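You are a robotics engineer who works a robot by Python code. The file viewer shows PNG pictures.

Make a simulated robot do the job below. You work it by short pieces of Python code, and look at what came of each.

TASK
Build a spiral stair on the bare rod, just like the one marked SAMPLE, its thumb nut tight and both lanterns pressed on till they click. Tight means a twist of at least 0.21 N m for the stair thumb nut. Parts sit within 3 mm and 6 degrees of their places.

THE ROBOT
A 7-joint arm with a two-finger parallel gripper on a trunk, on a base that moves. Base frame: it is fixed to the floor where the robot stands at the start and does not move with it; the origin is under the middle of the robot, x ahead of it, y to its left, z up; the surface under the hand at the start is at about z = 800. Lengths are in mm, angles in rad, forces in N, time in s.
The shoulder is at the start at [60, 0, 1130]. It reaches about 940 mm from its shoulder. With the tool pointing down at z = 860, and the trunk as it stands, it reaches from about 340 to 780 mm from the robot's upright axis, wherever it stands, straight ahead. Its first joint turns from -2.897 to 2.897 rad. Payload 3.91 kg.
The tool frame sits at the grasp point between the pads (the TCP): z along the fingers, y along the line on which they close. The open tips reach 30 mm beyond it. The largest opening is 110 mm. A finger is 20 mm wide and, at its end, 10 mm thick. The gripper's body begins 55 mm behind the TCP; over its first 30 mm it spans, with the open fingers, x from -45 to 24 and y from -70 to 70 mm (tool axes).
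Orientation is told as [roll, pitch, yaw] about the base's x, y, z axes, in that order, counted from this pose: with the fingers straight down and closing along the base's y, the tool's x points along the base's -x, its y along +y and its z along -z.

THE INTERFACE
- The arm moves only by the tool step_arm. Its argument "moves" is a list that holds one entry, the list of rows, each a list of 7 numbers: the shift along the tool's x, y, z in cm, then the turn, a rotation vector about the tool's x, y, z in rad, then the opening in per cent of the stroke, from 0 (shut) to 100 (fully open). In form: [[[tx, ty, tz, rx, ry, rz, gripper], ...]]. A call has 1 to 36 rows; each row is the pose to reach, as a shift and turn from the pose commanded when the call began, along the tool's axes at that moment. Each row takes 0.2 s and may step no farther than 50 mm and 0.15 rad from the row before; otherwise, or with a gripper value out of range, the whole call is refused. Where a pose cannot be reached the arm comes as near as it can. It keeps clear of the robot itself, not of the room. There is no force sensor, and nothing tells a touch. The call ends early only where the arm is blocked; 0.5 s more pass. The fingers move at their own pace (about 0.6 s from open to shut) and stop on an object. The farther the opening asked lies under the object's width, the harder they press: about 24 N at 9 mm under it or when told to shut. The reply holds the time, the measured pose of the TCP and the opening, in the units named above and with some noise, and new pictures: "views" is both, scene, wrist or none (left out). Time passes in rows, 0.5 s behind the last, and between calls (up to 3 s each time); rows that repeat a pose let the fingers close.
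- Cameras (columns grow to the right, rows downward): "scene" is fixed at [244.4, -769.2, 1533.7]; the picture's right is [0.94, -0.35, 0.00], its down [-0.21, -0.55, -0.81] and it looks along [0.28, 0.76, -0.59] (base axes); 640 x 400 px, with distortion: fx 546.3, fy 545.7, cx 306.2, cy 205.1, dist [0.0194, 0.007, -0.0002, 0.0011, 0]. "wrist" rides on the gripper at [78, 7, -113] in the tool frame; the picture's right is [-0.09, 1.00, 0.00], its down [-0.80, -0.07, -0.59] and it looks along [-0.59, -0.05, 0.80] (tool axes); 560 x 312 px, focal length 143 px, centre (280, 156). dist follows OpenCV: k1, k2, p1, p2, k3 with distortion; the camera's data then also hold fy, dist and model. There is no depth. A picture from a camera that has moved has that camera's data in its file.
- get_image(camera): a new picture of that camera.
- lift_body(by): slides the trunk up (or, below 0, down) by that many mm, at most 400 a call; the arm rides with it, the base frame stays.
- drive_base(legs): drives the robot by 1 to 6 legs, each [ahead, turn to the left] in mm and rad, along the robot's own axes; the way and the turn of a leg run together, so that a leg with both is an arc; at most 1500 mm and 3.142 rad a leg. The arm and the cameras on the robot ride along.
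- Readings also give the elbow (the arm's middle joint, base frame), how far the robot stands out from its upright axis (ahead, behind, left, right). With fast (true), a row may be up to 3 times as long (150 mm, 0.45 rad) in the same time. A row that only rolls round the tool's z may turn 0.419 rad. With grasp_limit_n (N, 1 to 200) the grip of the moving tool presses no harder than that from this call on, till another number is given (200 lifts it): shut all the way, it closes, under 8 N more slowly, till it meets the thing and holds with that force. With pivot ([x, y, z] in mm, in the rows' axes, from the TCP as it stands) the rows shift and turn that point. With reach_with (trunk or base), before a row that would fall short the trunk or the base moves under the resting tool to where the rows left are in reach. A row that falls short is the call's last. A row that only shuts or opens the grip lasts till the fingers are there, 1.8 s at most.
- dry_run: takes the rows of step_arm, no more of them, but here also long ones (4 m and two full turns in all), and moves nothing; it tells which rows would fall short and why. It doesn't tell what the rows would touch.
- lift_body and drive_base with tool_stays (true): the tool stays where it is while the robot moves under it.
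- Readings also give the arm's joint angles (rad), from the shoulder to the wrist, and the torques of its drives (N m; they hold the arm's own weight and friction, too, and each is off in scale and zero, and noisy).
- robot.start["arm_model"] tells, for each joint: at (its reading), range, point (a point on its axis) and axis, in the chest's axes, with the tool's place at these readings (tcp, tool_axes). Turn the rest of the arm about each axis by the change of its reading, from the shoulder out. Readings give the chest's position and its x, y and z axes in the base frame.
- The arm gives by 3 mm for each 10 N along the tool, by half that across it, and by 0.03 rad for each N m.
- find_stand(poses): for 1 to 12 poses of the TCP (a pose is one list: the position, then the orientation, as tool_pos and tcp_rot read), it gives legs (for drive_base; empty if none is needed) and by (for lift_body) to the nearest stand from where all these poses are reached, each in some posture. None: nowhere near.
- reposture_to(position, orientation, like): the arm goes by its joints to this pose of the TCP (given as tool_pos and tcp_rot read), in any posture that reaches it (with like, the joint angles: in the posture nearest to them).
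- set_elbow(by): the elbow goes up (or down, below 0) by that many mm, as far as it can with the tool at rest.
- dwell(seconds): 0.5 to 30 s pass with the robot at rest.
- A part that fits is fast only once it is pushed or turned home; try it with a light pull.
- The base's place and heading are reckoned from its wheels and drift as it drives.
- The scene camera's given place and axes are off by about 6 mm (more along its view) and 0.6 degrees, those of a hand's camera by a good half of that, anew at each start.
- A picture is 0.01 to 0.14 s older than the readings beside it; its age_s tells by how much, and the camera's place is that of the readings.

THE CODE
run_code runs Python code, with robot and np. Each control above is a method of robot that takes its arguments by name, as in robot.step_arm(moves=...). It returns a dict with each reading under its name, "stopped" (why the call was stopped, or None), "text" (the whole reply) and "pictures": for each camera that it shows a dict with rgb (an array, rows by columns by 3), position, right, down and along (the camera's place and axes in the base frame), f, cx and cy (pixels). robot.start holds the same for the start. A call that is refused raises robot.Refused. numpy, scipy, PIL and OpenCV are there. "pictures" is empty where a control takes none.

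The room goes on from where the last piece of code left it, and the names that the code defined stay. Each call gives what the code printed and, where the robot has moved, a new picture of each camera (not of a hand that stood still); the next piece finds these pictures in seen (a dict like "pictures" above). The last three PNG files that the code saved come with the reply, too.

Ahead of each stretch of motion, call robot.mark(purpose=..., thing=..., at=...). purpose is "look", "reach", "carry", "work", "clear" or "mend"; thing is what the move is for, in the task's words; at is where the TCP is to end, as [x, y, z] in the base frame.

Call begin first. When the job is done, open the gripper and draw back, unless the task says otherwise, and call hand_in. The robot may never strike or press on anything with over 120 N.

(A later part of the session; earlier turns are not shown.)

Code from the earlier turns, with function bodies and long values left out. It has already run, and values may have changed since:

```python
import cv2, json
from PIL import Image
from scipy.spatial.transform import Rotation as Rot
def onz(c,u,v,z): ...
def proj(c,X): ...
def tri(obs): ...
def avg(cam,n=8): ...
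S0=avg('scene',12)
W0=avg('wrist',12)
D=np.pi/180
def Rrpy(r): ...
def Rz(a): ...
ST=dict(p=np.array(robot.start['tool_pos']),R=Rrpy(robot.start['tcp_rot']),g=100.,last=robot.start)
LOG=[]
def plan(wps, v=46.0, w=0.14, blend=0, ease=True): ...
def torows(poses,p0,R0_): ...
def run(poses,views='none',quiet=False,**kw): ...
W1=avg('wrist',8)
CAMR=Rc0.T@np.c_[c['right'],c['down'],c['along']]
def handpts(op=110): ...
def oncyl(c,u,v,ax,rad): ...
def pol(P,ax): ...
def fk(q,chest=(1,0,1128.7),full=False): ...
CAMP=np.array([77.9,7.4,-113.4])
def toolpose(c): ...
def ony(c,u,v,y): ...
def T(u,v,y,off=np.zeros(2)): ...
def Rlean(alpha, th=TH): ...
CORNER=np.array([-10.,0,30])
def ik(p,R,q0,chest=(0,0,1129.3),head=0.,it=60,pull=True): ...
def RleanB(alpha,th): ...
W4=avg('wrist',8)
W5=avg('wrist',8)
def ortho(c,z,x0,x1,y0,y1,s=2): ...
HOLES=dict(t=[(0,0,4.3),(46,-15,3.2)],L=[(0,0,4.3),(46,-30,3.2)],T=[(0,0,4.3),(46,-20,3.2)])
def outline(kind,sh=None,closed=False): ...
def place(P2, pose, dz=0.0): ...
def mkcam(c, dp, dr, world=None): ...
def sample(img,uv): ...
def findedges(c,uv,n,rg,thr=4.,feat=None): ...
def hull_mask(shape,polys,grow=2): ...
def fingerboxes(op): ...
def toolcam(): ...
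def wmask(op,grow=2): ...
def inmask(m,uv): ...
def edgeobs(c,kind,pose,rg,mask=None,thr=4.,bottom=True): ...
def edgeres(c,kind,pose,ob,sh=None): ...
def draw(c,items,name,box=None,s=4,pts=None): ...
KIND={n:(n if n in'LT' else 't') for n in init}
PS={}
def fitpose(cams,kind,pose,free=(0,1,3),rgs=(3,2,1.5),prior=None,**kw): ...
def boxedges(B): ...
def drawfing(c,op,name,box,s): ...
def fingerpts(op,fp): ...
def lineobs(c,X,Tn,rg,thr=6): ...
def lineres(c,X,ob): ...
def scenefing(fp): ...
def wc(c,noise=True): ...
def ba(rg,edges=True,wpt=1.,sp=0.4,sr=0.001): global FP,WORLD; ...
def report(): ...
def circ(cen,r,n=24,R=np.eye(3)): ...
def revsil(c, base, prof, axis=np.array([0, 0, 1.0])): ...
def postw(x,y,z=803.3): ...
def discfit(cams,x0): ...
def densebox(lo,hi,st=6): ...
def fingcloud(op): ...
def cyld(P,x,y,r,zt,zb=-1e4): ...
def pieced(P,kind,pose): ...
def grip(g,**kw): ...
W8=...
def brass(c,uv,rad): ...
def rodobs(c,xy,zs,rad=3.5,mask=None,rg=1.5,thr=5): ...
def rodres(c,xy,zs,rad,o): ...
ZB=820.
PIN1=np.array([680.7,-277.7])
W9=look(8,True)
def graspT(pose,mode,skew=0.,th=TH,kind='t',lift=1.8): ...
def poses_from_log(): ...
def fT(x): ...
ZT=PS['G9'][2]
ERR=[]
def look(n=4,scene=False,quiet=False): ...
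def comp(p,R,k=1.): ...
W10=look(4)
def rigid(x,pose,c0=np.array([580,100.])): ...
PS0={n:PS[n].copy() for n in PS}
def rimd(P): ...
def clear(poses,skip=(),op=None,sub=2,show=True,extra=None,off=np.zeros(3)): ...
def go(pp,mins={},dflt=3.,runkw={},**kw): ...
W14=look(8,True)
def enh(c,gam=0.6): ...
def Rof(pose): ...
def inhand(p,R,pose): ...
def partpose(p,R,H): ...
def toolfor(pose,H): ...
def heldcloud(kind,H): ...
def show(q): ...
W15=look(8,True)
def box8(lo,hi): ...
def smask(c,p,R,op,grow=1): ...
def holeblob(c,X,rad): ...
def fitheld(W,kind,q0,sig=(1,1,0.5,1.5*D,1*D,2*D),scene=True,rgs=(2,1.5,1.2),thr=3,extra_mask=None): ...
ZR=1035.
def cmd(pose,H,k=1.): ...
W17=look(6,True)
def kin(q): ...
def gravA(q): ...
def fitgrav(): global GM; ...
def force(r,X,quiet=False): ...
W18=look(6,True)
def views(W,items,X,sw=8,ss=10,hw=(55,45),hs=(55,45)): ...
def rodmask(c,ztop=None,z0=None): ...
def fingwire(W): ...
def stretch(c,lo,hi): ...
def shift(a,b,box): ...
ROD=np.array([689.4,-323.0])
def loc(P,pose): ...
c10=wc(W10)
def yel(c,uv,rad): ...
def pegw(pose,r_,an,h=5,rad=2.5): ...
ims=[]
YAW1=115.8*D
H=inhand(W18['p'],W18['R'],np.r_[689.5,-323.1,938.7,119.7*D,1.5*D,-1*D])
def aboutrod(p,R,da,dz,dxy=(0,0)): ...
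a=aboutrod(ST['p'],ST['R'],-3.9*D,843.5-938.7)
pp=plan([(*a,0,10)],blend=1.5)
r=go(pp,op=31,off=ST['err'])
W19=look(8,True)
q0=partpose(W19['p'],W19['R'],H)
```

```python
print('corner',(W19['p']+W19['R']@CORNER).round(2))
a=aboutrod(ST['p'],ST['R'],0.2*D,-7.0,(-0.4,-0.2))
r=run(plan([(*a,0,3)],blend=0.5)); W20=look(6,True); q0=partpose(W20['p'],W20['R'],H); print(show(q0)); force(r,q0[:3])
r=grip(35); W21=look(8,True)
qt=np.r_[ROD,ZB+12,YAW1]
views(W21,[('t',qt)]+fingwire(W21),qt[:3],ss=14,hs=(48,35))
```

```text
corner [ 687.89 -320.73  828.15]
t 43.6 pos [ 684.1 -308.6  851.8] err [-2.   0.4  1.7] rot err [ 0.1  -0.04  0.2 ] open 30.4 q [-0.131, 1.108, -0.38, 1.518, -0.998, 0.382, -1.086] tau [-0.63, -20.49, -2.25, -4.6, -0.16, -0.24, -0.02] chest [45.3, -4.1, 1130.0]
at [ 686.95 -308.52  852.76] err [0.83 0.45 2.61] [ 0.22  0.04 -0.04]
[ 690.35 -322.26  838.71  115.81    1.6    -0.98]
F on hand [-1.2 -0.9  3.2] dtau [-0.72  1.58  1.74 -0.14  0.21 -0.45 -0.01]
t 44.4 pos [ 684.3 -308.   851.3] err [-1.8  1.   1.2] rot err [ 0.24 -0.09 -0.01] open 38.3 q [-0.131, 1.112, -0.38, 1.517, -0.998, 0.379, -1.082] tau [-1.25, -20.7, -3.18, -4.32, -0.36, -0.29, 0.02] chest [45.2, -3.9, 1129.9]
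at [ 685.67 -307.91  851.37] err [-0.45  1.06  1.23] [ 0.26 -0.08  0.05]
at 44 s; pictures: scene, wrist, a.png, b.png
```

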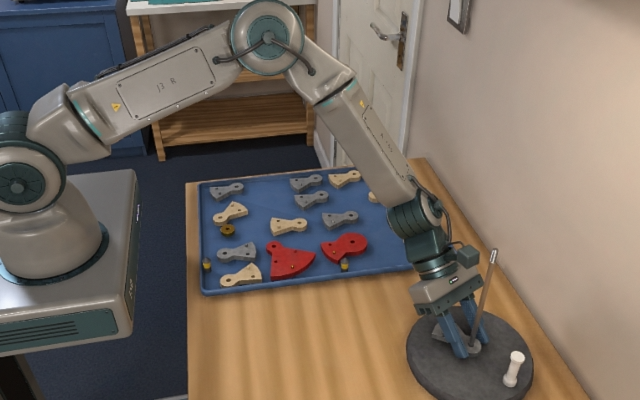

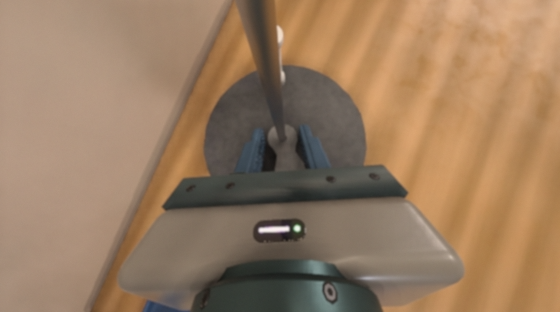

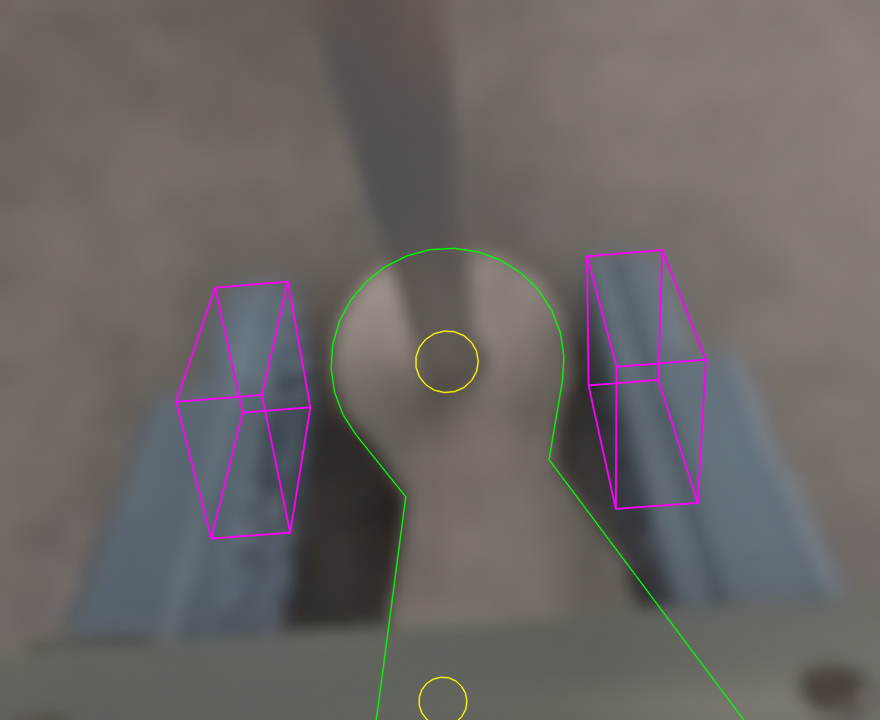

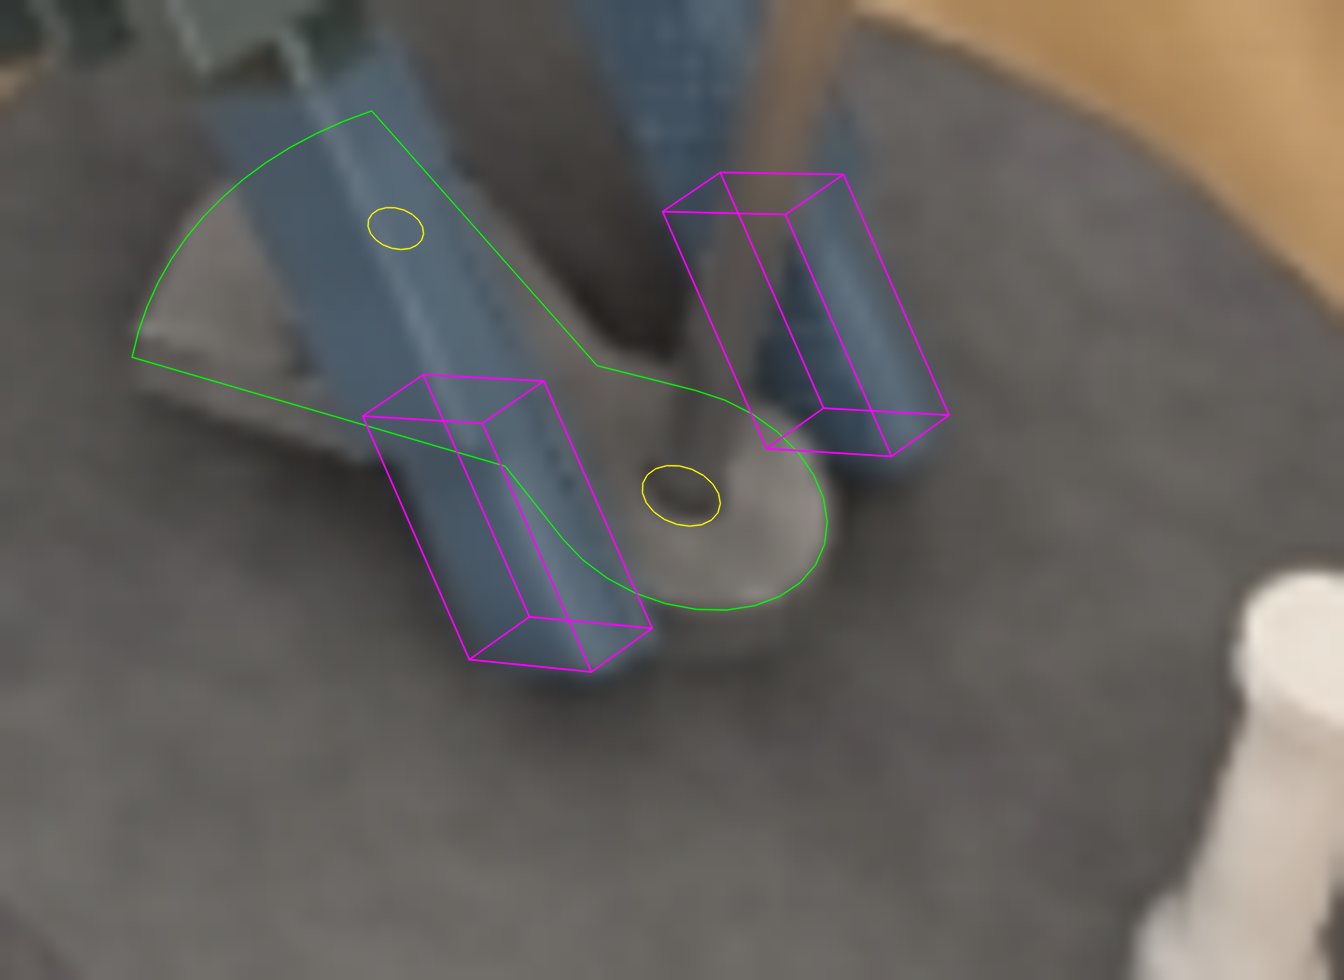

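```python
q,obs=fitheld(W21,'t',np.r_[ROD,835,YAW1,0,-2*D],sig=(1,1,3,3*D,3*D,3*D),extra_mask=lambda c:rodmask(c,z0=835),thr=2)
views(W21,[('t',q)],qt[:3],ss=14,hs=(48,35))
def strip(c,X,half,s,lo=20,hi=140):
    u=proj(c,X)[0]; b=(int(u[0]-half),int(u[1]-half),int(u[0]+half),int(u[1]+half)); return b
ims=[]
for c in(S0,W8,W9):
    cc=wc(c); row=[]
    for xy,rad,hs in[(ROD,4,(820,840)),(PIN1,2.5,(820,825))]:
        b=strip(cc,np.r_[xy,822],8,25); draw(stretch(cc,15,130),[circ(np.r_[xy,z],rad) for z in hs],'t.png',b,25); row.append(np.array(Image.open('t.png')))
    ims.append(np.vstack(row))
import os; os.remove('t.png')
Image.fromarray(np.hstack(ims)).save('c.png')
for nm,W in(('18',W18),('19',W19),('20',W20),('21',W21)):
    l=[x for x in LOG if np.linalg.norm(x[0]-W['p'])<4][-1 if nm!='20' else -2]; print(nm,l[0].round(2),W['p'].round(2),l[2]['tool_pos'],kin(l[2]['joint angles'])[0].round(2))
```

```text
fit [ 688.71 -323.19  834.12  114.59   -3.3    -3.41] d [-0.69 -0.19 -0.88 -1.21 -3.3  -1.41] sd [0.14 0.18 0.37 0.49 1.46 0.99] [24, 32] 0.57
18 [ 685.61 -308.99  952.34] [ 685.15 -309.65  952.76] [683.8, -309.6, 951.6] [ 684.44 -308.12  951.72]
19 [ 686.57 -308.76  857.14] [ 684.75 -308.39  857.1 ] [685.5, -307.8, 857.0] [ 685.68 -308.69  856.61]
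20 [ 686.12 -308.97  850.14] [ 686.95 -308.52  852.76] [684.1, -308.6, 851.8] [ 685.83 -308.52  852.29]
21 [ 686.12 -308.97  850.14] [ 685.67 -307.91  851.37] [684.3, -308.0, 851.3] [ 685.65 -308.14  849.99]
at 44 s; pictures: a.png, b.png, c.png
```

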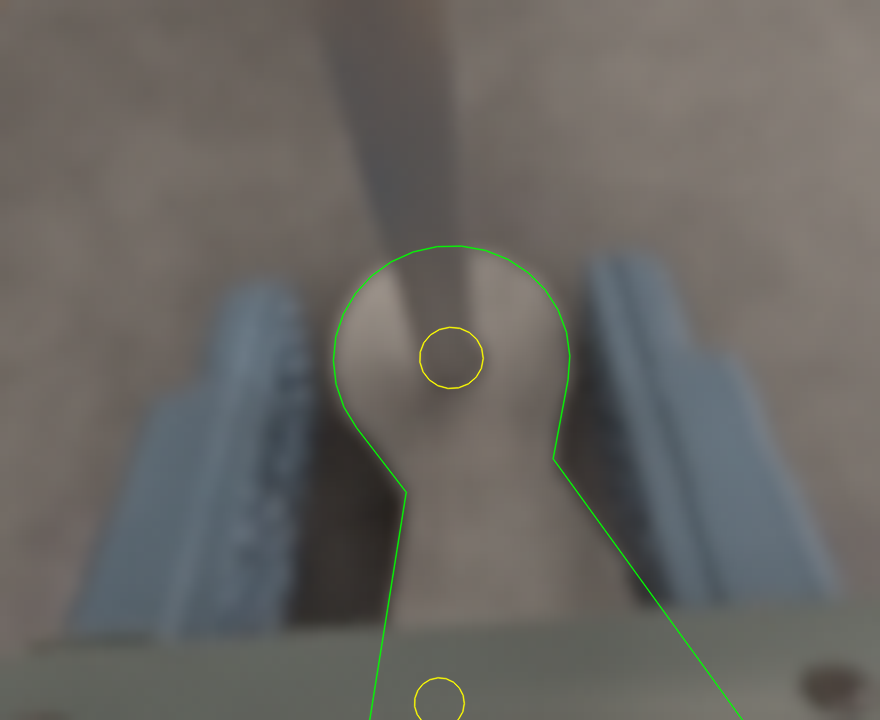

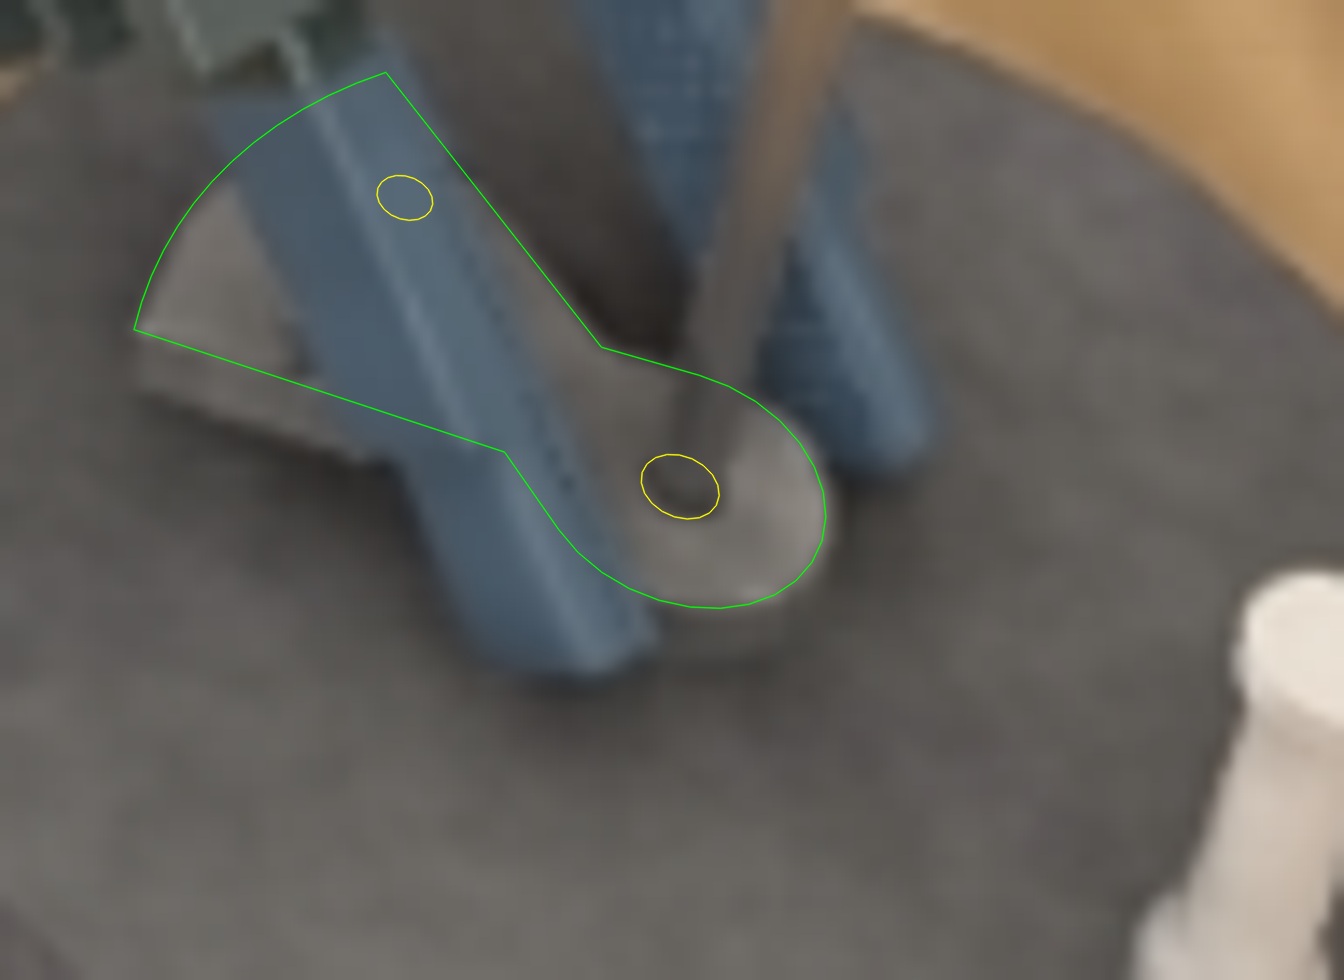

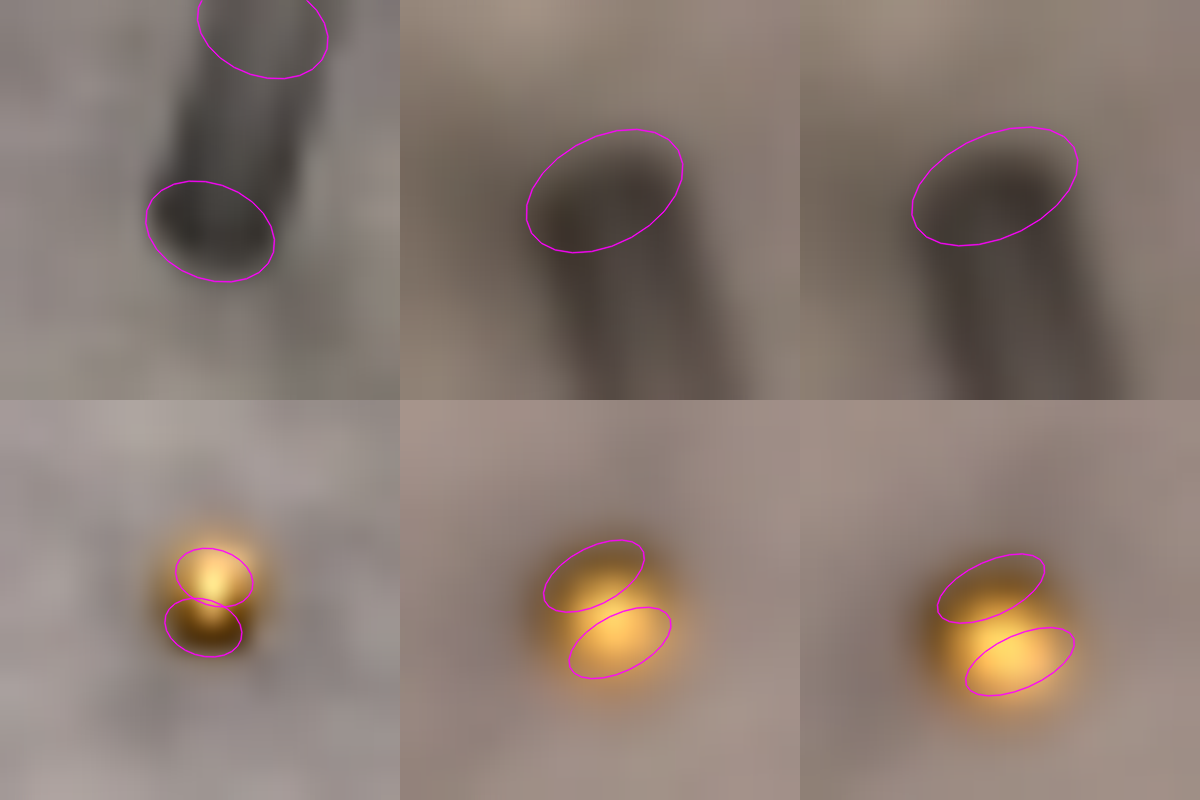

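```python
hp=np.array([[46*np.cos(-15*D),46*np.sin(-15*D)],[0,0]])
X=place(hp,q,-12.); print(X.round(2), 'angle about hub bottom',np.degrees(np.arctan2(*(X[0]-X[1])[1::-1])), 'pin',PIN1, 'offset',(X[0,:2]-PIN1).round(2))
for sg in[(1,1,3,3*D,3*D,3*D),(1,1,3,3*D,1*D,3*D)]:
    print(fitheld(W21,'t',np.r_[ROD,835,YAW1,0,-2*D],sig=sg,scene=False,extra_mask=lambda c:rodmask(c,z0=835),thr=2)[0][3]/D)
print(fitheld(W19,'t',np.r_[ROD,843,YAW1,0,0],sig=(1,1,1,3*D,1*D,1*D),scene=False,extra_mask=lambda c:rodmask(c,z0=843),thr=2)[0][3]/D)
print(fitheld(W20,'t',np.r_[ROD,838,YAW1,0,0],sig=(1,1,1,3*D,1*D,1*D),scene=False,extra_mask=lambda c:rodmask(c,z0=838),thr=2)[0][3]/D)
```

```text
[[ 681.34 -277.03  825.49]
 [ 689.04 -322.26  822.16]] angle about hub bottom 99.67126087238638 pin [ 680.7 -277.7] offset [0.64 0.67]
fit [ 688.66 -323.12  833.44  114.6    -2.32   -0.31] d [-0.74 -0.12 -1.56 -1.2  -2.32  1.69] sd [0.17 0.25 0.86 0.42 2.27 2.  ] [28] 0.44
114.5984741982008
fit [ 688.72 -323.13  833.31  114.65   -0.36   -0.15] d [-0.68 -0.13 -1.69 -1.15 -0.36  1.85] sd [0.15 0.26 0.84 0.43 0.97 2.03] [28] 0.46
114.6505933618458
fit [ 688.19 -322.49  842.78  114.68    0.11   -0.05] d [-1.21  0.51 -0.22 -1.12  0.11 -0.05] sd [0.27 0.28 0.84 0.62 0.98 0.99] [13] 0.39
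114.6763591298238
fit [ 690.33 -322.48  838.16  114.29   -0.04    0.02] d [ 0.93  0.52  0.16 -1.51 -0.04  0.02] sd [0.27 0.28 0.83 0.62 0.98 0.99] [13] 0.34
114.28845957473924
at 44 s; pictures: none, as the robot has not moved
```

```python
robot.mark(purpose='mend',thing='first tread resting on its pin',at=list(map(float,ST['p'])))
r=run([(ST['p'],ST['R'],0)],grasp_limit_n=6)
Wa=look(6,True); qa,_=fitheld(Wa,'t',q,sig=(1,1,2,2*D,2*D,2*D),extra_mask=lambda c:rodmask(c,z0=835),thr=2)
a=aboutrod(ST['p'],ST['R'],1.6*D,0)
r=run([(*aboutrod(ST['p'],ST['R'],0.8*D,0),0),(*a,0)])
Wb=look(6,True); qb,_=fitheld(Wb,'t',qa+[0,0,0,1.5*D,0,0],sig=(1,1,2,2*D,2*D,2*D),extra_mask=lambda c:rodmask(c,z0=835),thr=2)
r=grip(35); W22=look(8,True)
q,obs=fitheld(W22,'t',np.r_[ROD,833,YAW1,0,-1*D],sig=(1,1,3,3*D,3*D,3*D),extra_mask=lambda c:rodmask(c,z0=835),thr=2)
views(W22,[('t',qt)],qt[:3],ss=14,hs=(48,35))
```

```text
t 45.4 pos [ 683.8 -308.   851.2] err [-2.3  1.   1.1] rot err [-0.03 -0.21 -0.02] open 31.7 q [-0.138, 1.114, -0.389, 1.52, -1.002, 0.377, -1.073] tau [-1.0, -21.03, -2.81, -4.4, -0.27, -0.24, 0.01] chest [45.2, -4.0, 1130.0]
at [ 684.63 -307.45  851.08] err [-1.48  1.52  0.94] [ 0.2  -0.07  0.02]
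fit [ 688.71 -322.98  833.64  116.06   -3.12   -6.06] d [-0.    0.21 -0.48  1.48  0.18 -2.66] sd [0.25 0.24 0.41 0.69 1.47 1.15] [12, 31] 0.69
t 46.1 pos [ 683.3 -307.5  850.6] err [-2.4  1.6  0.5] rot err [-0.23 -0.32 -0.15] open 31.6 q [-0.152, 1.114, -0.41, 1.536, -1.023, 0.346, -1.059] tau [-0.78, -20.25, -3.02, -3.76, -0.23, -0.16, 0.02] chest [45.3, -3.9, 1130.0]
at [ 684.87 -308.37  850.2 ] err [-0.86  0.7   0.05] [-0.09 -0.22 -0.17]
fit [ 689.05 -323.44  833.8   117.58   -2.63   -5.12] d [ 0.35 -0.45  0.16  0.01  0.5   0.95] sd [0.25 0.22 0.41 0.65 1.5  1.11] [11, 30] 0.43
t 46.6 pos [ 682.8 -307.5  850.7] err [-2.9  1.6  0.6] rot err [-0.24 -0.1  -0.12] open 38.0 q [-0.152, 1.114, -0.408, 1.536, -1.025, 0.347, -1.061] tau [-0.63, -20.64, -3.43, -5.05, -0.24, -0.17, 0.03] chest [45.2, -3.7, 1130.0]
at [ 685.52 -308.04  850.66] err [-0.2   1.03  0.52] [-0.09 -0.07 -0.11]
fit [ 690.12 -322.82  831.96  115.57    1.42    0.18] d [ 0.72  0.18 -1.04 -0.23  1.42  1.18] sd [0.13 0.15 0.38 0.38 1.54 0.88] [30, 32] 0.43
at 47 s; pictures: scene, wrist, a.png, b.png
```

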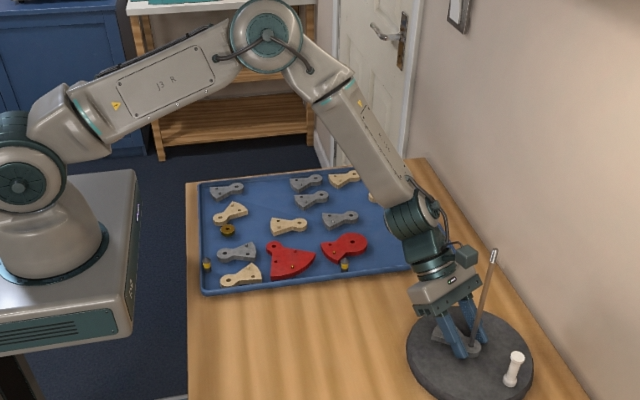

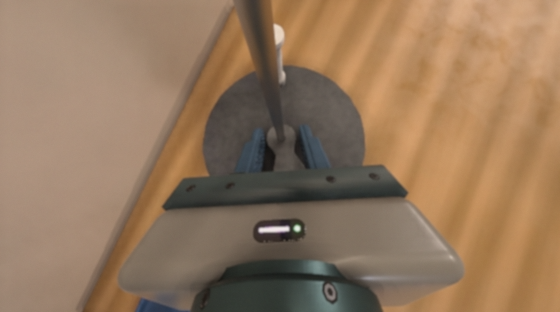

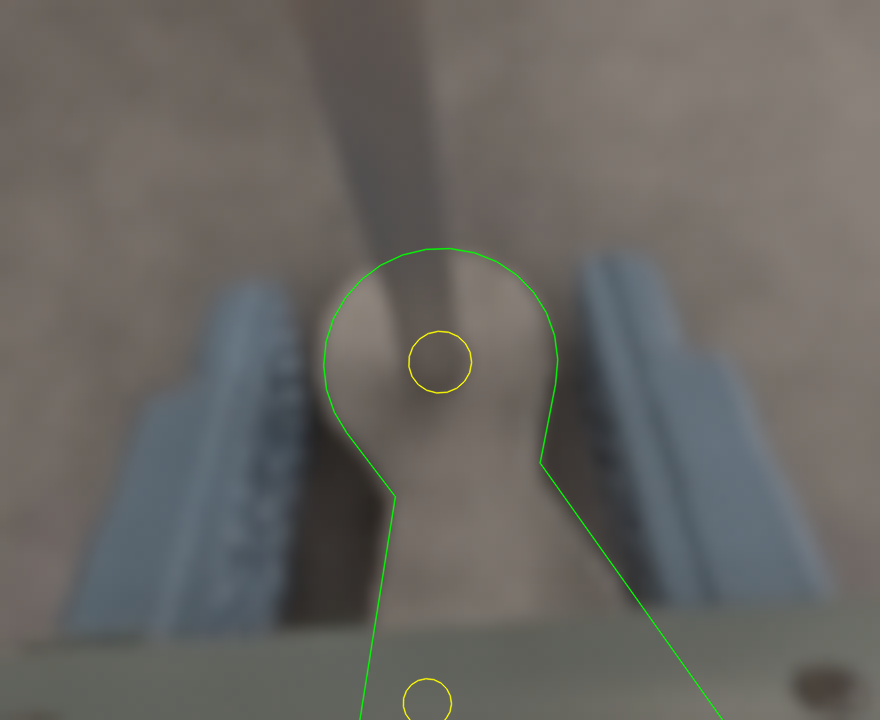

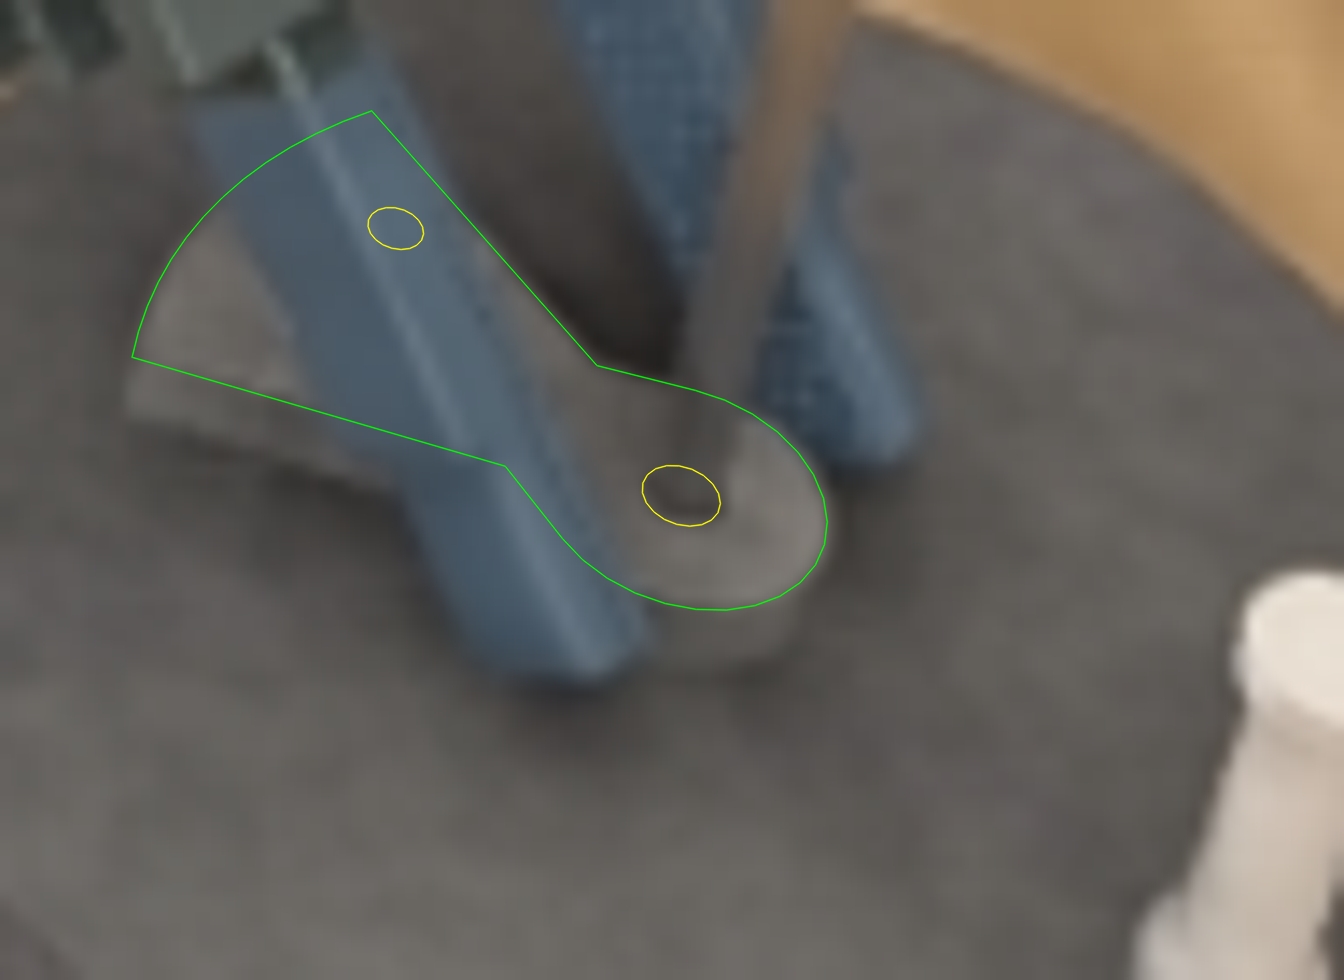

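```python
PS['t1']=np.r_[ROD,ZB+12,115.7*D]; KIND['t1']='t'; YAW1=115.7*D
rows=[]
for pc_,Rc_,e,re,qj in ERR:
    l=[x for x in LOG if x[2]['joint angles']==qj][-1]; r=l[2]
    pk,Rk,_,_=kin(qj)
    rows.append(np.r_[e,np.array(r['tool_pos'])-pc_,pk-pc_,re/D,Rot.from_matrix(Rrpy(r['tcp_rot'])@Rc_.T).as_rotvec()/D,Rot.from_matrix(Rk@Rc_.T).as_rotvec()/D])
rows=np.array(rows); print(rows.round(1))
for a in(0,9):
    c_,r_,k_=rows[:,a:a+3],rows[:,a+3:a+6],rows[:,a+6:a+9]
    v=lambda x:x.var(0,ddof=1)
    print('bias r-c',(r_-c_).mean(0).round(2),'k-c',(k_-c_).mean(0).round(2))
    print('sd cam',np.sqrt(abs(v(c_-r_)+v(c_-k_)-v(r_-k_))/2).round(2),'read',np.sqrt(abs(v(c_-r_)-v(c_-k_)+v(r_-k_))/2).round(2),'fk',np.sqrt(abs(-v(c_-r_)+v(c_-k_)+v(r_-k_))/2).round(2))
```

```text
[[-0.4  2.4  1.4 -2.  -0.5  1.  -0.3  1.   1.  -0.4  0.1  0.1 -0.4 -0.1 -0.1 -0.2 -0.3  0. ]
 [-0.8  3.3  8.8 -2.   2.4  8.9 -0.6  2.8  8.3  1.  -0.8 -0.1  1.1 -0.8 -0.2  1.1 -0.8 -0.1]
 [ 0.1  1.1 -0.  -0.9 -0.1  0.6 -0.5  0.4  0.6 -0.1  0.3 -0.1 -0.2  0.2 -0.  -0.1  0.  -0. ]
 [-0.4  2.1  0.7 -0.4  1.7  1.2 -0.8  0.1  0.8  0.   0.2  0.1 -0.2  0.2 -0.  -0.   0.   0. ]
 [-0.1  1.8  0.6 -2.1  0.5  1.6 -1.   0.1  0.6 -0.1  0.2  0.2 -0.2  0.   0.1 -0.1 -0.   0.1]
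 [-0.4 -1.2  1.9 -3.8 -0.9  0.5 -1.9 -1.3  1.4  0.2  0.1 -0.   0.1  0.1 -0.1  0.  -0.   0. ]
 [ 0.1 -0.3 -0.1 -0.6 -0.3  1.6 -0.9 -0.7  0.3  0.2 -0.1 -0.2  0.2 -0.2 -0.2  0.1 -0.3 -0.3]
 [-0.6 -0.2  0.8 -1.8 -0.4  1.7 -1.  -0.3  0.9  0.1  0.2 -0.  -0.   0.1  0.1 -0.   0.2  0.1]
 [-0.5 -0.7  0.4 -1.8 -0.6 -0.7 -1.2  0.9 -0.6  0.3 -0.   0.1  0.1 -0.1 -0.   0.1  0.1  0.2]
 [-1.8  0.4 -0.  -1.1  1.  -0.1 -0.9  0.1 -0.5 -0.1  0.3  0.3 -0.4  0.1  0.3 -0.3  0.2  0.3]
 [ 0.8  0.4  2.6 -2.   0.4  1.7 -0.3  0.4  2.1  0.2  0.  -0.   0.1 -0.   0.2  0.2 -0.1  0.1]
 [-0.5  1.1  1.2 -1.8  1.   1.2 -0.5  0.8 -0.2  0.3 -0.1  0.1  0.2 -0.1 -0.   0.3 -0.1  0. ]
 [-1.5  1.5  0.9 -2.3  1.   1.1 -1.1  0.4  0.2  0.2 -0.1  0.  -0.  -0.2 -0.  -0.  -0.1 -0. ]
 [-0.9  0.7  0.1 -2.4  1.6  0.5 -1.4  1.   0.2 -0.1 -0.2 -0.2 -0.2 -0.3 -0.2 -0.2 -0.2 -0.2]
 [-0.2  1.   0.5 -2.9  1.6  0.6 -1.2  1.8 -0.2 -0.1 -0.1 -0.1 -0.2 -0.1 -0.1 -0.2 -0.  -0. ]]
bias r-c [-1.4  -0.34  0.09] k-c [-0.44 -0.39 -0.34]
sd cam [0.71 0.73 0.55] read [0.8  0.59 0.64] fk [0.3  0.56 0.06]
bias r-c [-0.1  -0.08 -0.03] k-c [-0.06 -0.09 -0.01]
sd cam [0.1  0.07 0.07] read [0.02 0.01 0.1 ] fk [0.07 0.09 0.03]
at 47 s; pictures: none, as the robot has not moved
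```

```python
def fuse(c,r):
    p,R=toolpose(c); pk,Rk,_,_=kin(r['joint angles'])
    pf=(p+np.array(r['tool_pos'])+[1.4,.34,-.09]+pk+[.44,.39,.34])/3
    Rf=Rot.from_matrix([R,Rot.from_rotvec(np.array([.1,.08,.03])*D).as_matrix()@Rrpy(r['tcp_rot']),Rot.from_rotvec(np.array([.06,.09,.01])*D).as_matrix()@Rk]).mean().as_matrix()
    return pf,Rf
def look(n=6,scene=True,quiet=False):
    c=avg('wrist',n); r=ST['last']; c['op']=r['opening']; c['p'],c['R']=fuse(c,r); del c['raw']
    M=c['R']@CAMR; c.update(position=c['p']+c['R']@CAMP,right=M[:,0],down=M[:,1],along=M[:,2])
    ST['rerr']=Rot.from_matrix(c['R']@ST['R'].T).as_rotvec(); ST['err']=c['p']-ST['p']
    if not quiet: print('at',c['p'].round(2),'err',ST['err'].round(2),(ST['rerr']/D).round(2))
    if scene: c['scene']=avg('scene',n); del c['scene']['raw']
    KEEP.append(c); return c
KEEP=[]
def run(poses,views='none',quiet=False,**kw):
    while poses:
        ch,poses=poses[:36],poses[36:]
        r=robot.step_arm(moves=[torows(ch,ST['p'],ST['R'])],views=views if not poses else 'none',**kw)
        ST['last']=r; pm=np.array(r['tool_pos']);Rm=Rrpy(r['tcp_rot'])
        ST['p'],ST['R'],ST['g']=ch[-1]; LOG.append((ST['p'],ST['R'],r))
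        if r['stopped']:
            print('STOPPED',r['text']); ST['p'],ST['R']=pm,Rm; raise RuntimeError('stopped')
    if not quiet: print('t',r['t'],'open',r['opening'],'q',np.round(r['joint angles'],2),'chest z',r['chest position'][2])
    return r
def fittray(W,n,rgs=(2,1.5,1.2)):
    q,e,k=fitpose([(wc(W),wmask(W['op']))],KIND[n],PS[n],rgs=rgs,thr=3); print(n,show(q),'moved',((q-PS[n])/[1,1,1,D]).round(2),round(e,2),k); return q
pg,Rg=graspT(PS['B4'],'F',skew=-10); pre=pg-48*Rg[:,2]
pb=ST['p']-45*ST['R'][:,2]
pp=plan([(pb,ST['R'],35,25),([700,-160,905],Rlean(105),37),(pre,Rg,37,35)],blend=2)
robot.mark(purpose='reach',thing='second tread (wood)',at=list(map(float,pg)))
r=go(pp,dict(disc=0.5,t1=1.5),runkw=dict(grasp_limit_n=200),off=ST['err']); W=look()
qp=fittray(W,'B4')
draw(wc(W),[(KIND[n],PS[n]) for n in PS if n!='B4']+[('t',qp)],'a.png',(200,60,400,180),7)
cs=wc(W['scene']); draw(enh(cs,0.8),[('t',PS['t1'])]+pegw(PS['t1'],46,15),'b.png',(420,305,500,370),14)
```

```text
clear {'t1': 2.7, 'disc': 4.1, 'rod': 8.9}
t 49.2 open 40.5 q [-0.44  1.18 -0.17  1.18 -0.74  0.94 -1.06] chest z 1130.0
at [763.29 -32.95 870.84] err [-1.33  0.33  0.8 ] [-0.08 -0.21  0.15]
B4 [772.65 -77.73 815.59 111.11] moved [-0.71 -0.54  0.   -0.14] 0.18 42
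at 49 s; pictures: scene, wrist, a.png, b.png
```

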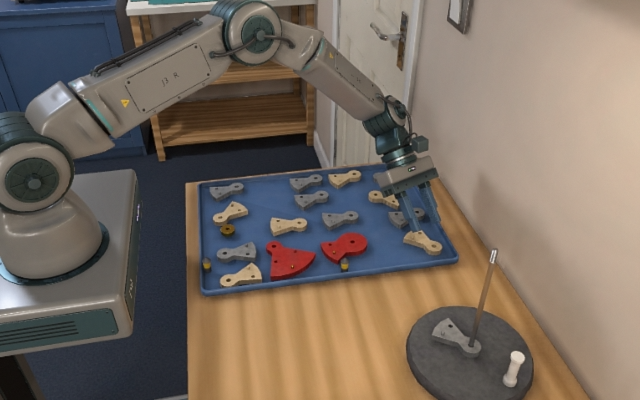

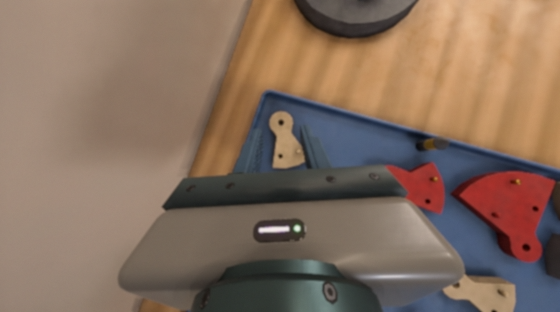

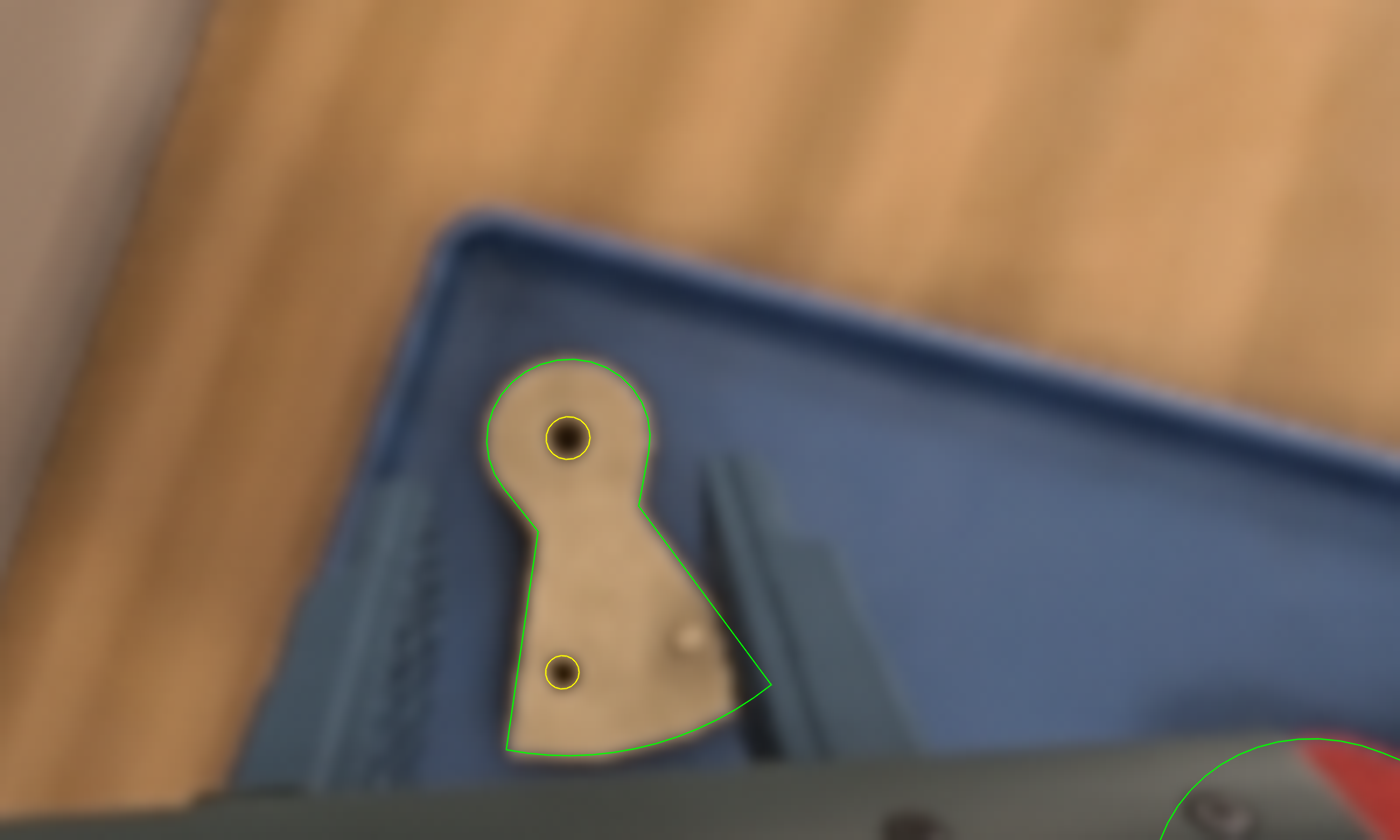

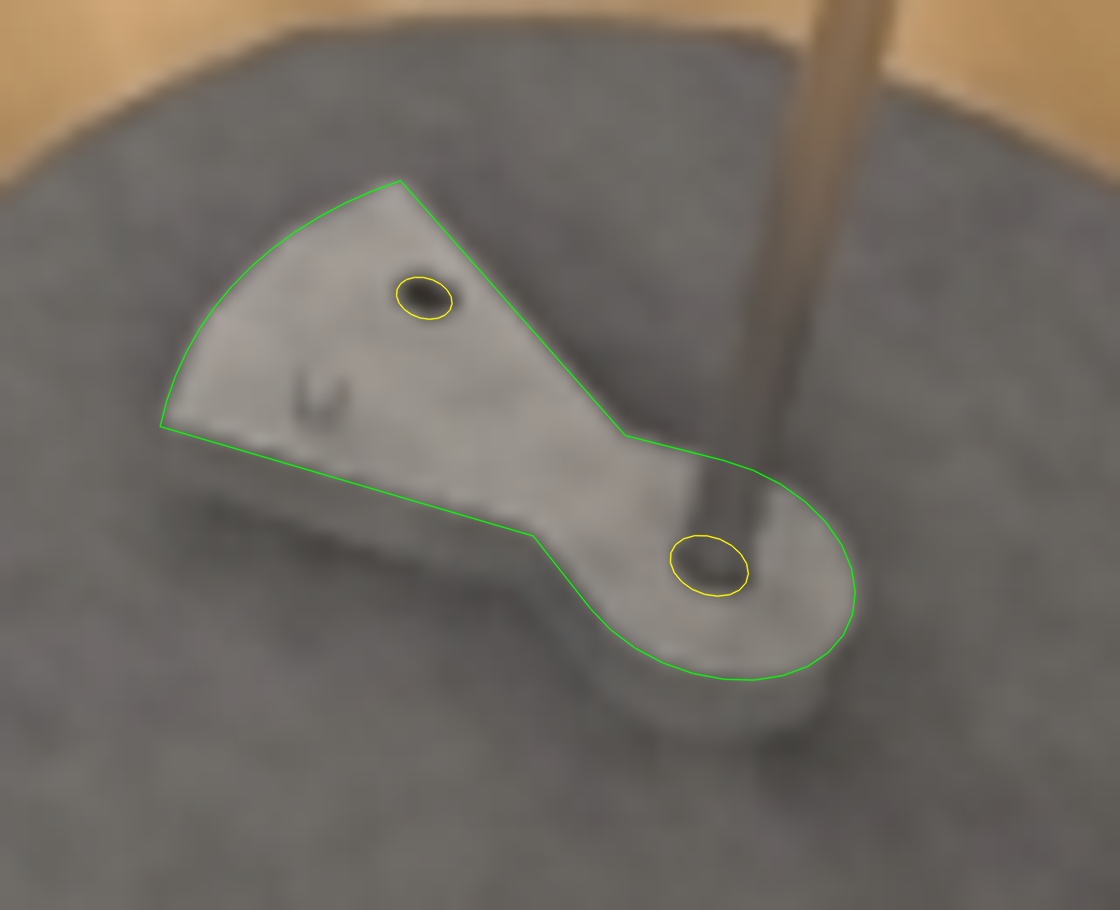

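```python
def pegw(pose,r_,an,h=5.5,rad=2.5):
    a=np.linspace(0,6.28,16); return [place(np.c_[r_*np.cos(an*D)+rad*np.cos(a),r_*np.sin(an*D)+rad*np.sin(a)],pose,z) for z in(0,h)]
def descend_grasp(n,qp,pg,Rg,g,mins={},up=14,back=2):
    PS[n]=qp; pc,Rc=comp(pg,Rg,1.); bk=-Rg[:,2]*[1,1,0]; bk=bk/max(np.linalg.norm(bk),1e-6)*back
    pp=plan([(pc+bk+[0,0,up],Rc,g,22),(pc,Rc,g,8)],blend=0.8)
    m={'floor':1,'rim':1.2,n:0.5}; m.update(mins)
    r=go(pp,m,off=ST['err']); W=look(); print('off target',(W['p']-pg).round(2))
    q=fittray(W,n); return W,q
def close_on(n,W,q,pg,qp,**kw):
    d=(pg+np.r_[q[:2]-qp[:2],0])-W['p']; y=W['R'][:,1]; d=y*(d@y)+[0,0,np.clip(d[2],-1,2)]
    print('centre by',d.round(2)); p=ST['p']+d
    r=run(([(p,ST['R'],ST['g'])] if np.linalg.norm(d)>0.7 else [])+[(p,ST['R'],0)],**kw); W=look()
    q0=np.r_[q,0,0]; q0[:2]+=0; q,obs=fitheld(W,KIND[n],q0,sig=(1,1,0.2,1*D,.2*D,.2*D),scene=False,thr=2.5)
    H=inhand(W['p'],W['R'],np.r_[q[:2],ZT,q[3]]); print('H',H[1].round(2),'corner z',(W['p']+W['R']@CORNER)[2].round(2))
    return W,q,H
pg,Rg=graspT(qp,'F',skew=-10)
W,q=descend_grasp('B4',qp,pg,Rg,35)
if abs(W['p']-pg).max()<2.5:
    W,q,H=close_on('B4',W,q,pg,qp); views(W,[('t',q)],q[:3])
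```

```text
clear {'floor': 1.7, 'B4': 3.2, 'rim': 4.4}
t 50.5 open 38.7 q [-0.39  1.27 -0.18  1.1  -0.75  0.91 -1.08] chest z 1130.0
at [771.91 -64.86 834.28] err [0.37 0.8  0.71] [-0.08 -0.16  0.08]
off target [ 1.7   0.47 -0.09]
B4 [772.9  -78.27 815.59 111.45] moved [ 0.25 -0.54  0.    0.34] 0.13 25
centre by [-1.58 -0.31  0.09]
t 51.2 open 30.7 q [-0.39  1.26 -0.18  1.12 -0.75  0.9  -1.07] chest z 1130.0
at [769.73 -64.33 834.32] err [-0.23  1.64  0.65] [-0.08 -0.12  0.08]
fit [772.03 -77.05 815.59 112.11   0.     0.  ] d [-0.88  1.22 -0.    0.66  0.    0.  ] sd [0.19 0.15 0.2  0.56 0.2  0.2 ] [16] 0.42
H [-2.92  0.15 22.57] corner z 805.33
at 51 s; pictures: scene, wrist, a.png, b.png
```

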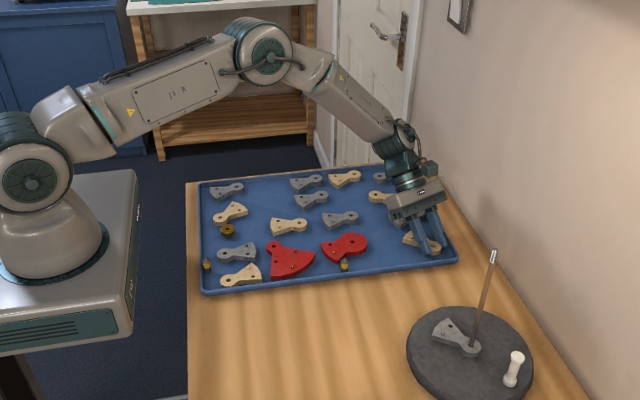

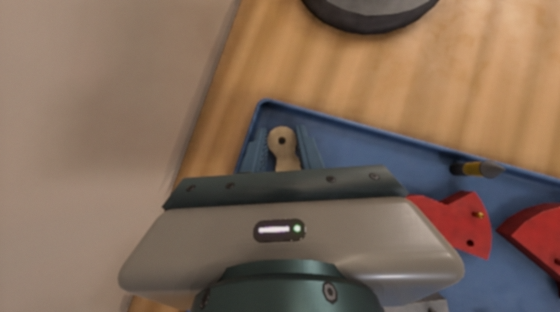

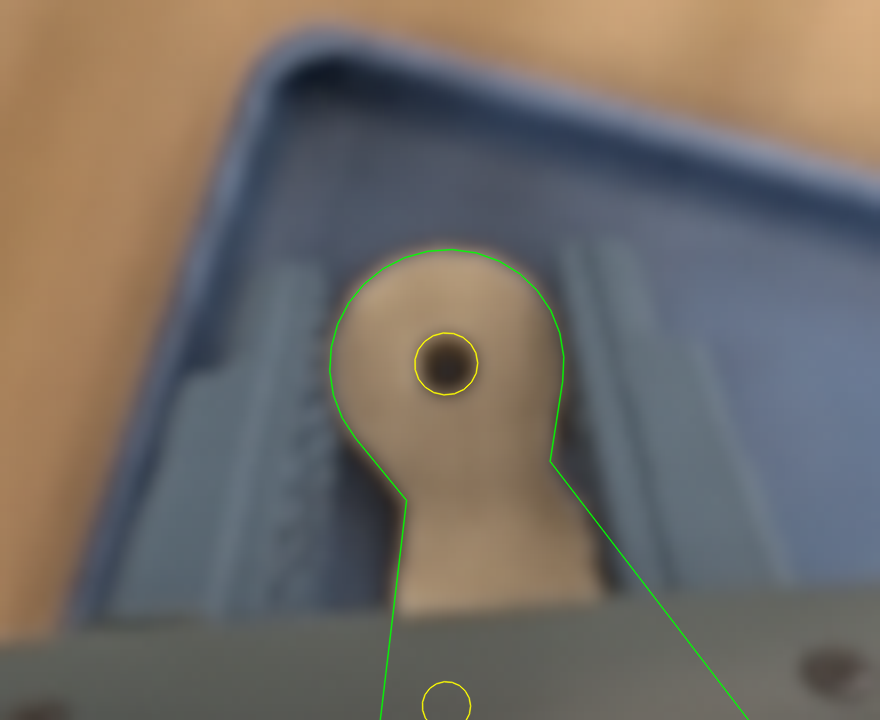

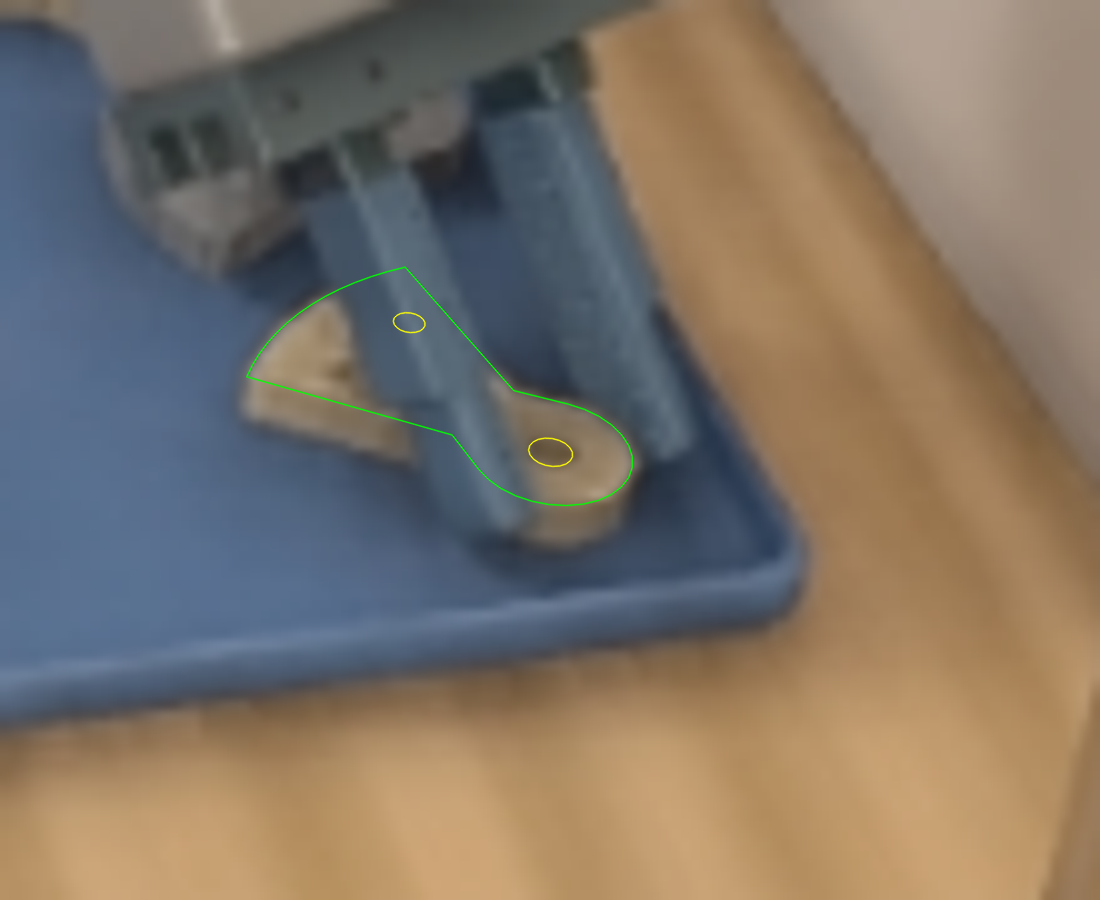

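```python
H=inhand(W['p'],W['R'],np.r_[q[:2],ZT,111.6*D]); del PS['B4']
def slot(k):  # k=1..16 layer; returns pose of the part's top
    yaw=YAW1+(k-1)*30*D if k<=5 else (YAW1+165*D if k==6 else (YAW1+k*30*D if k<=15 else YAW1+(15*30+15+21)*D))
    return np.r_[ROD,ZB+12*k,yaw]
print([round(slot(k)[3]/D%360,1) for k in range(1,17)])
EH=np.array([-0.4,-0.3,0.3])
def carry(k,kind,H,via,label,mins={},op=31,gap=4.5):
    s=slot(k); pa,Ra=toolfor(np.r_[ROD,ZR+12+20,s[3]],H); pb,_=toolfor(np.r_[ROD,ZR+12+gap,s[3]],H)
    u=np.r_[via[-1][0][:2]-pa[:2],0]; u/=np.linalg.norm(u)
    pp=plan([(ST['p']+[0,0,22],ST['R'],0,18)]+via+[(pa+u*25+[0,0,4]-EH,Ra,0),(pa-EH,Ra,0,22),(pb-EH,Ra,0,9)],blend=1.5)
    robot.mark(purpose='carry',thing=label,at=list(map(float,toolfor(s,H)[0])))
    m=dict(rim=0.5,floor=0.5); m.update(mins)
    hc=heldcloud(kind,H); print('held-rod',round(min(cyld(hc@R.T+p,*ROD,4,ZR).min() for p,R,g in pp[:-3]),1),'rows',len(pp))
    r=go(pp,m,op=op,extra=hc); W=look()
    q0=partpose(W['p'],W['R'],H); print('by H',show(q0)); return W,q0
def hovershow(W,kind,q):
    cw=wc(W); u=proj(cw,q[:3])[0].astype(int); draw(enh(cw,0.85),[(kind,q),circ(np.r_[ROD,ZR],4)],'c.png',(u[0]-14,u[1]-14,u[0]+14,u[1]+14),22)
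    views(W,[(kind,q)],place(np.array([[20.,0]]),q)[0],hw=(62,45))
W,q0=carry(2,'t',H,[([750,-130,960],Rlean(112),0),([715,-225,1075],Rlean(128),0)],'second tread (wood)')
q,obs=fitheld(W,'t',q0,sig=(.6,.6,.5,.7*D,1*D,1.5*D)); hovershow(W,'t',q)
```

```text
[np.float64(115.7), np.float64(145.7), np.float64(175.7), np.float64(205.7), np.float64(235.7), np.float64(280.7), np.float64(325.7), np.float64(355.7), np.float64(25.7), np.float64(55.7), np.float64(85.7), np.float64(115.7), np.float64(145.7), np.float64(175.7), np.float64(205.7), np.float64(241.7)]
held-rod 20.7 rows 14
clear {'floor': 3.8, 'rim': 8.6, 'rod': 12.4}
t 54.3 open 30.6 q [ 0.15  0.56 -0.11  1.75 -0.97  0.25 -1.86] chest z 1130.0
at [ 680.82 -311.46 1071.89] err [0.05 2.   1.96] [-0.13  0.1   0.11]
by H [ 689.84 -320.73 1053.17  145.81    0.16   -0.  ]
fit [ 689.44 -320.84 1053.2   146.2    -0.13   -0.27] d [-0.39 -0.11  0.03  0.39 -0.29 -0.26] sd [0.19 0.15 0.34 0.46 0.92 0.67] [16, 34] 0.43
at 54 s; pictures: scene, wrist, c.png, a.png, b.png
```

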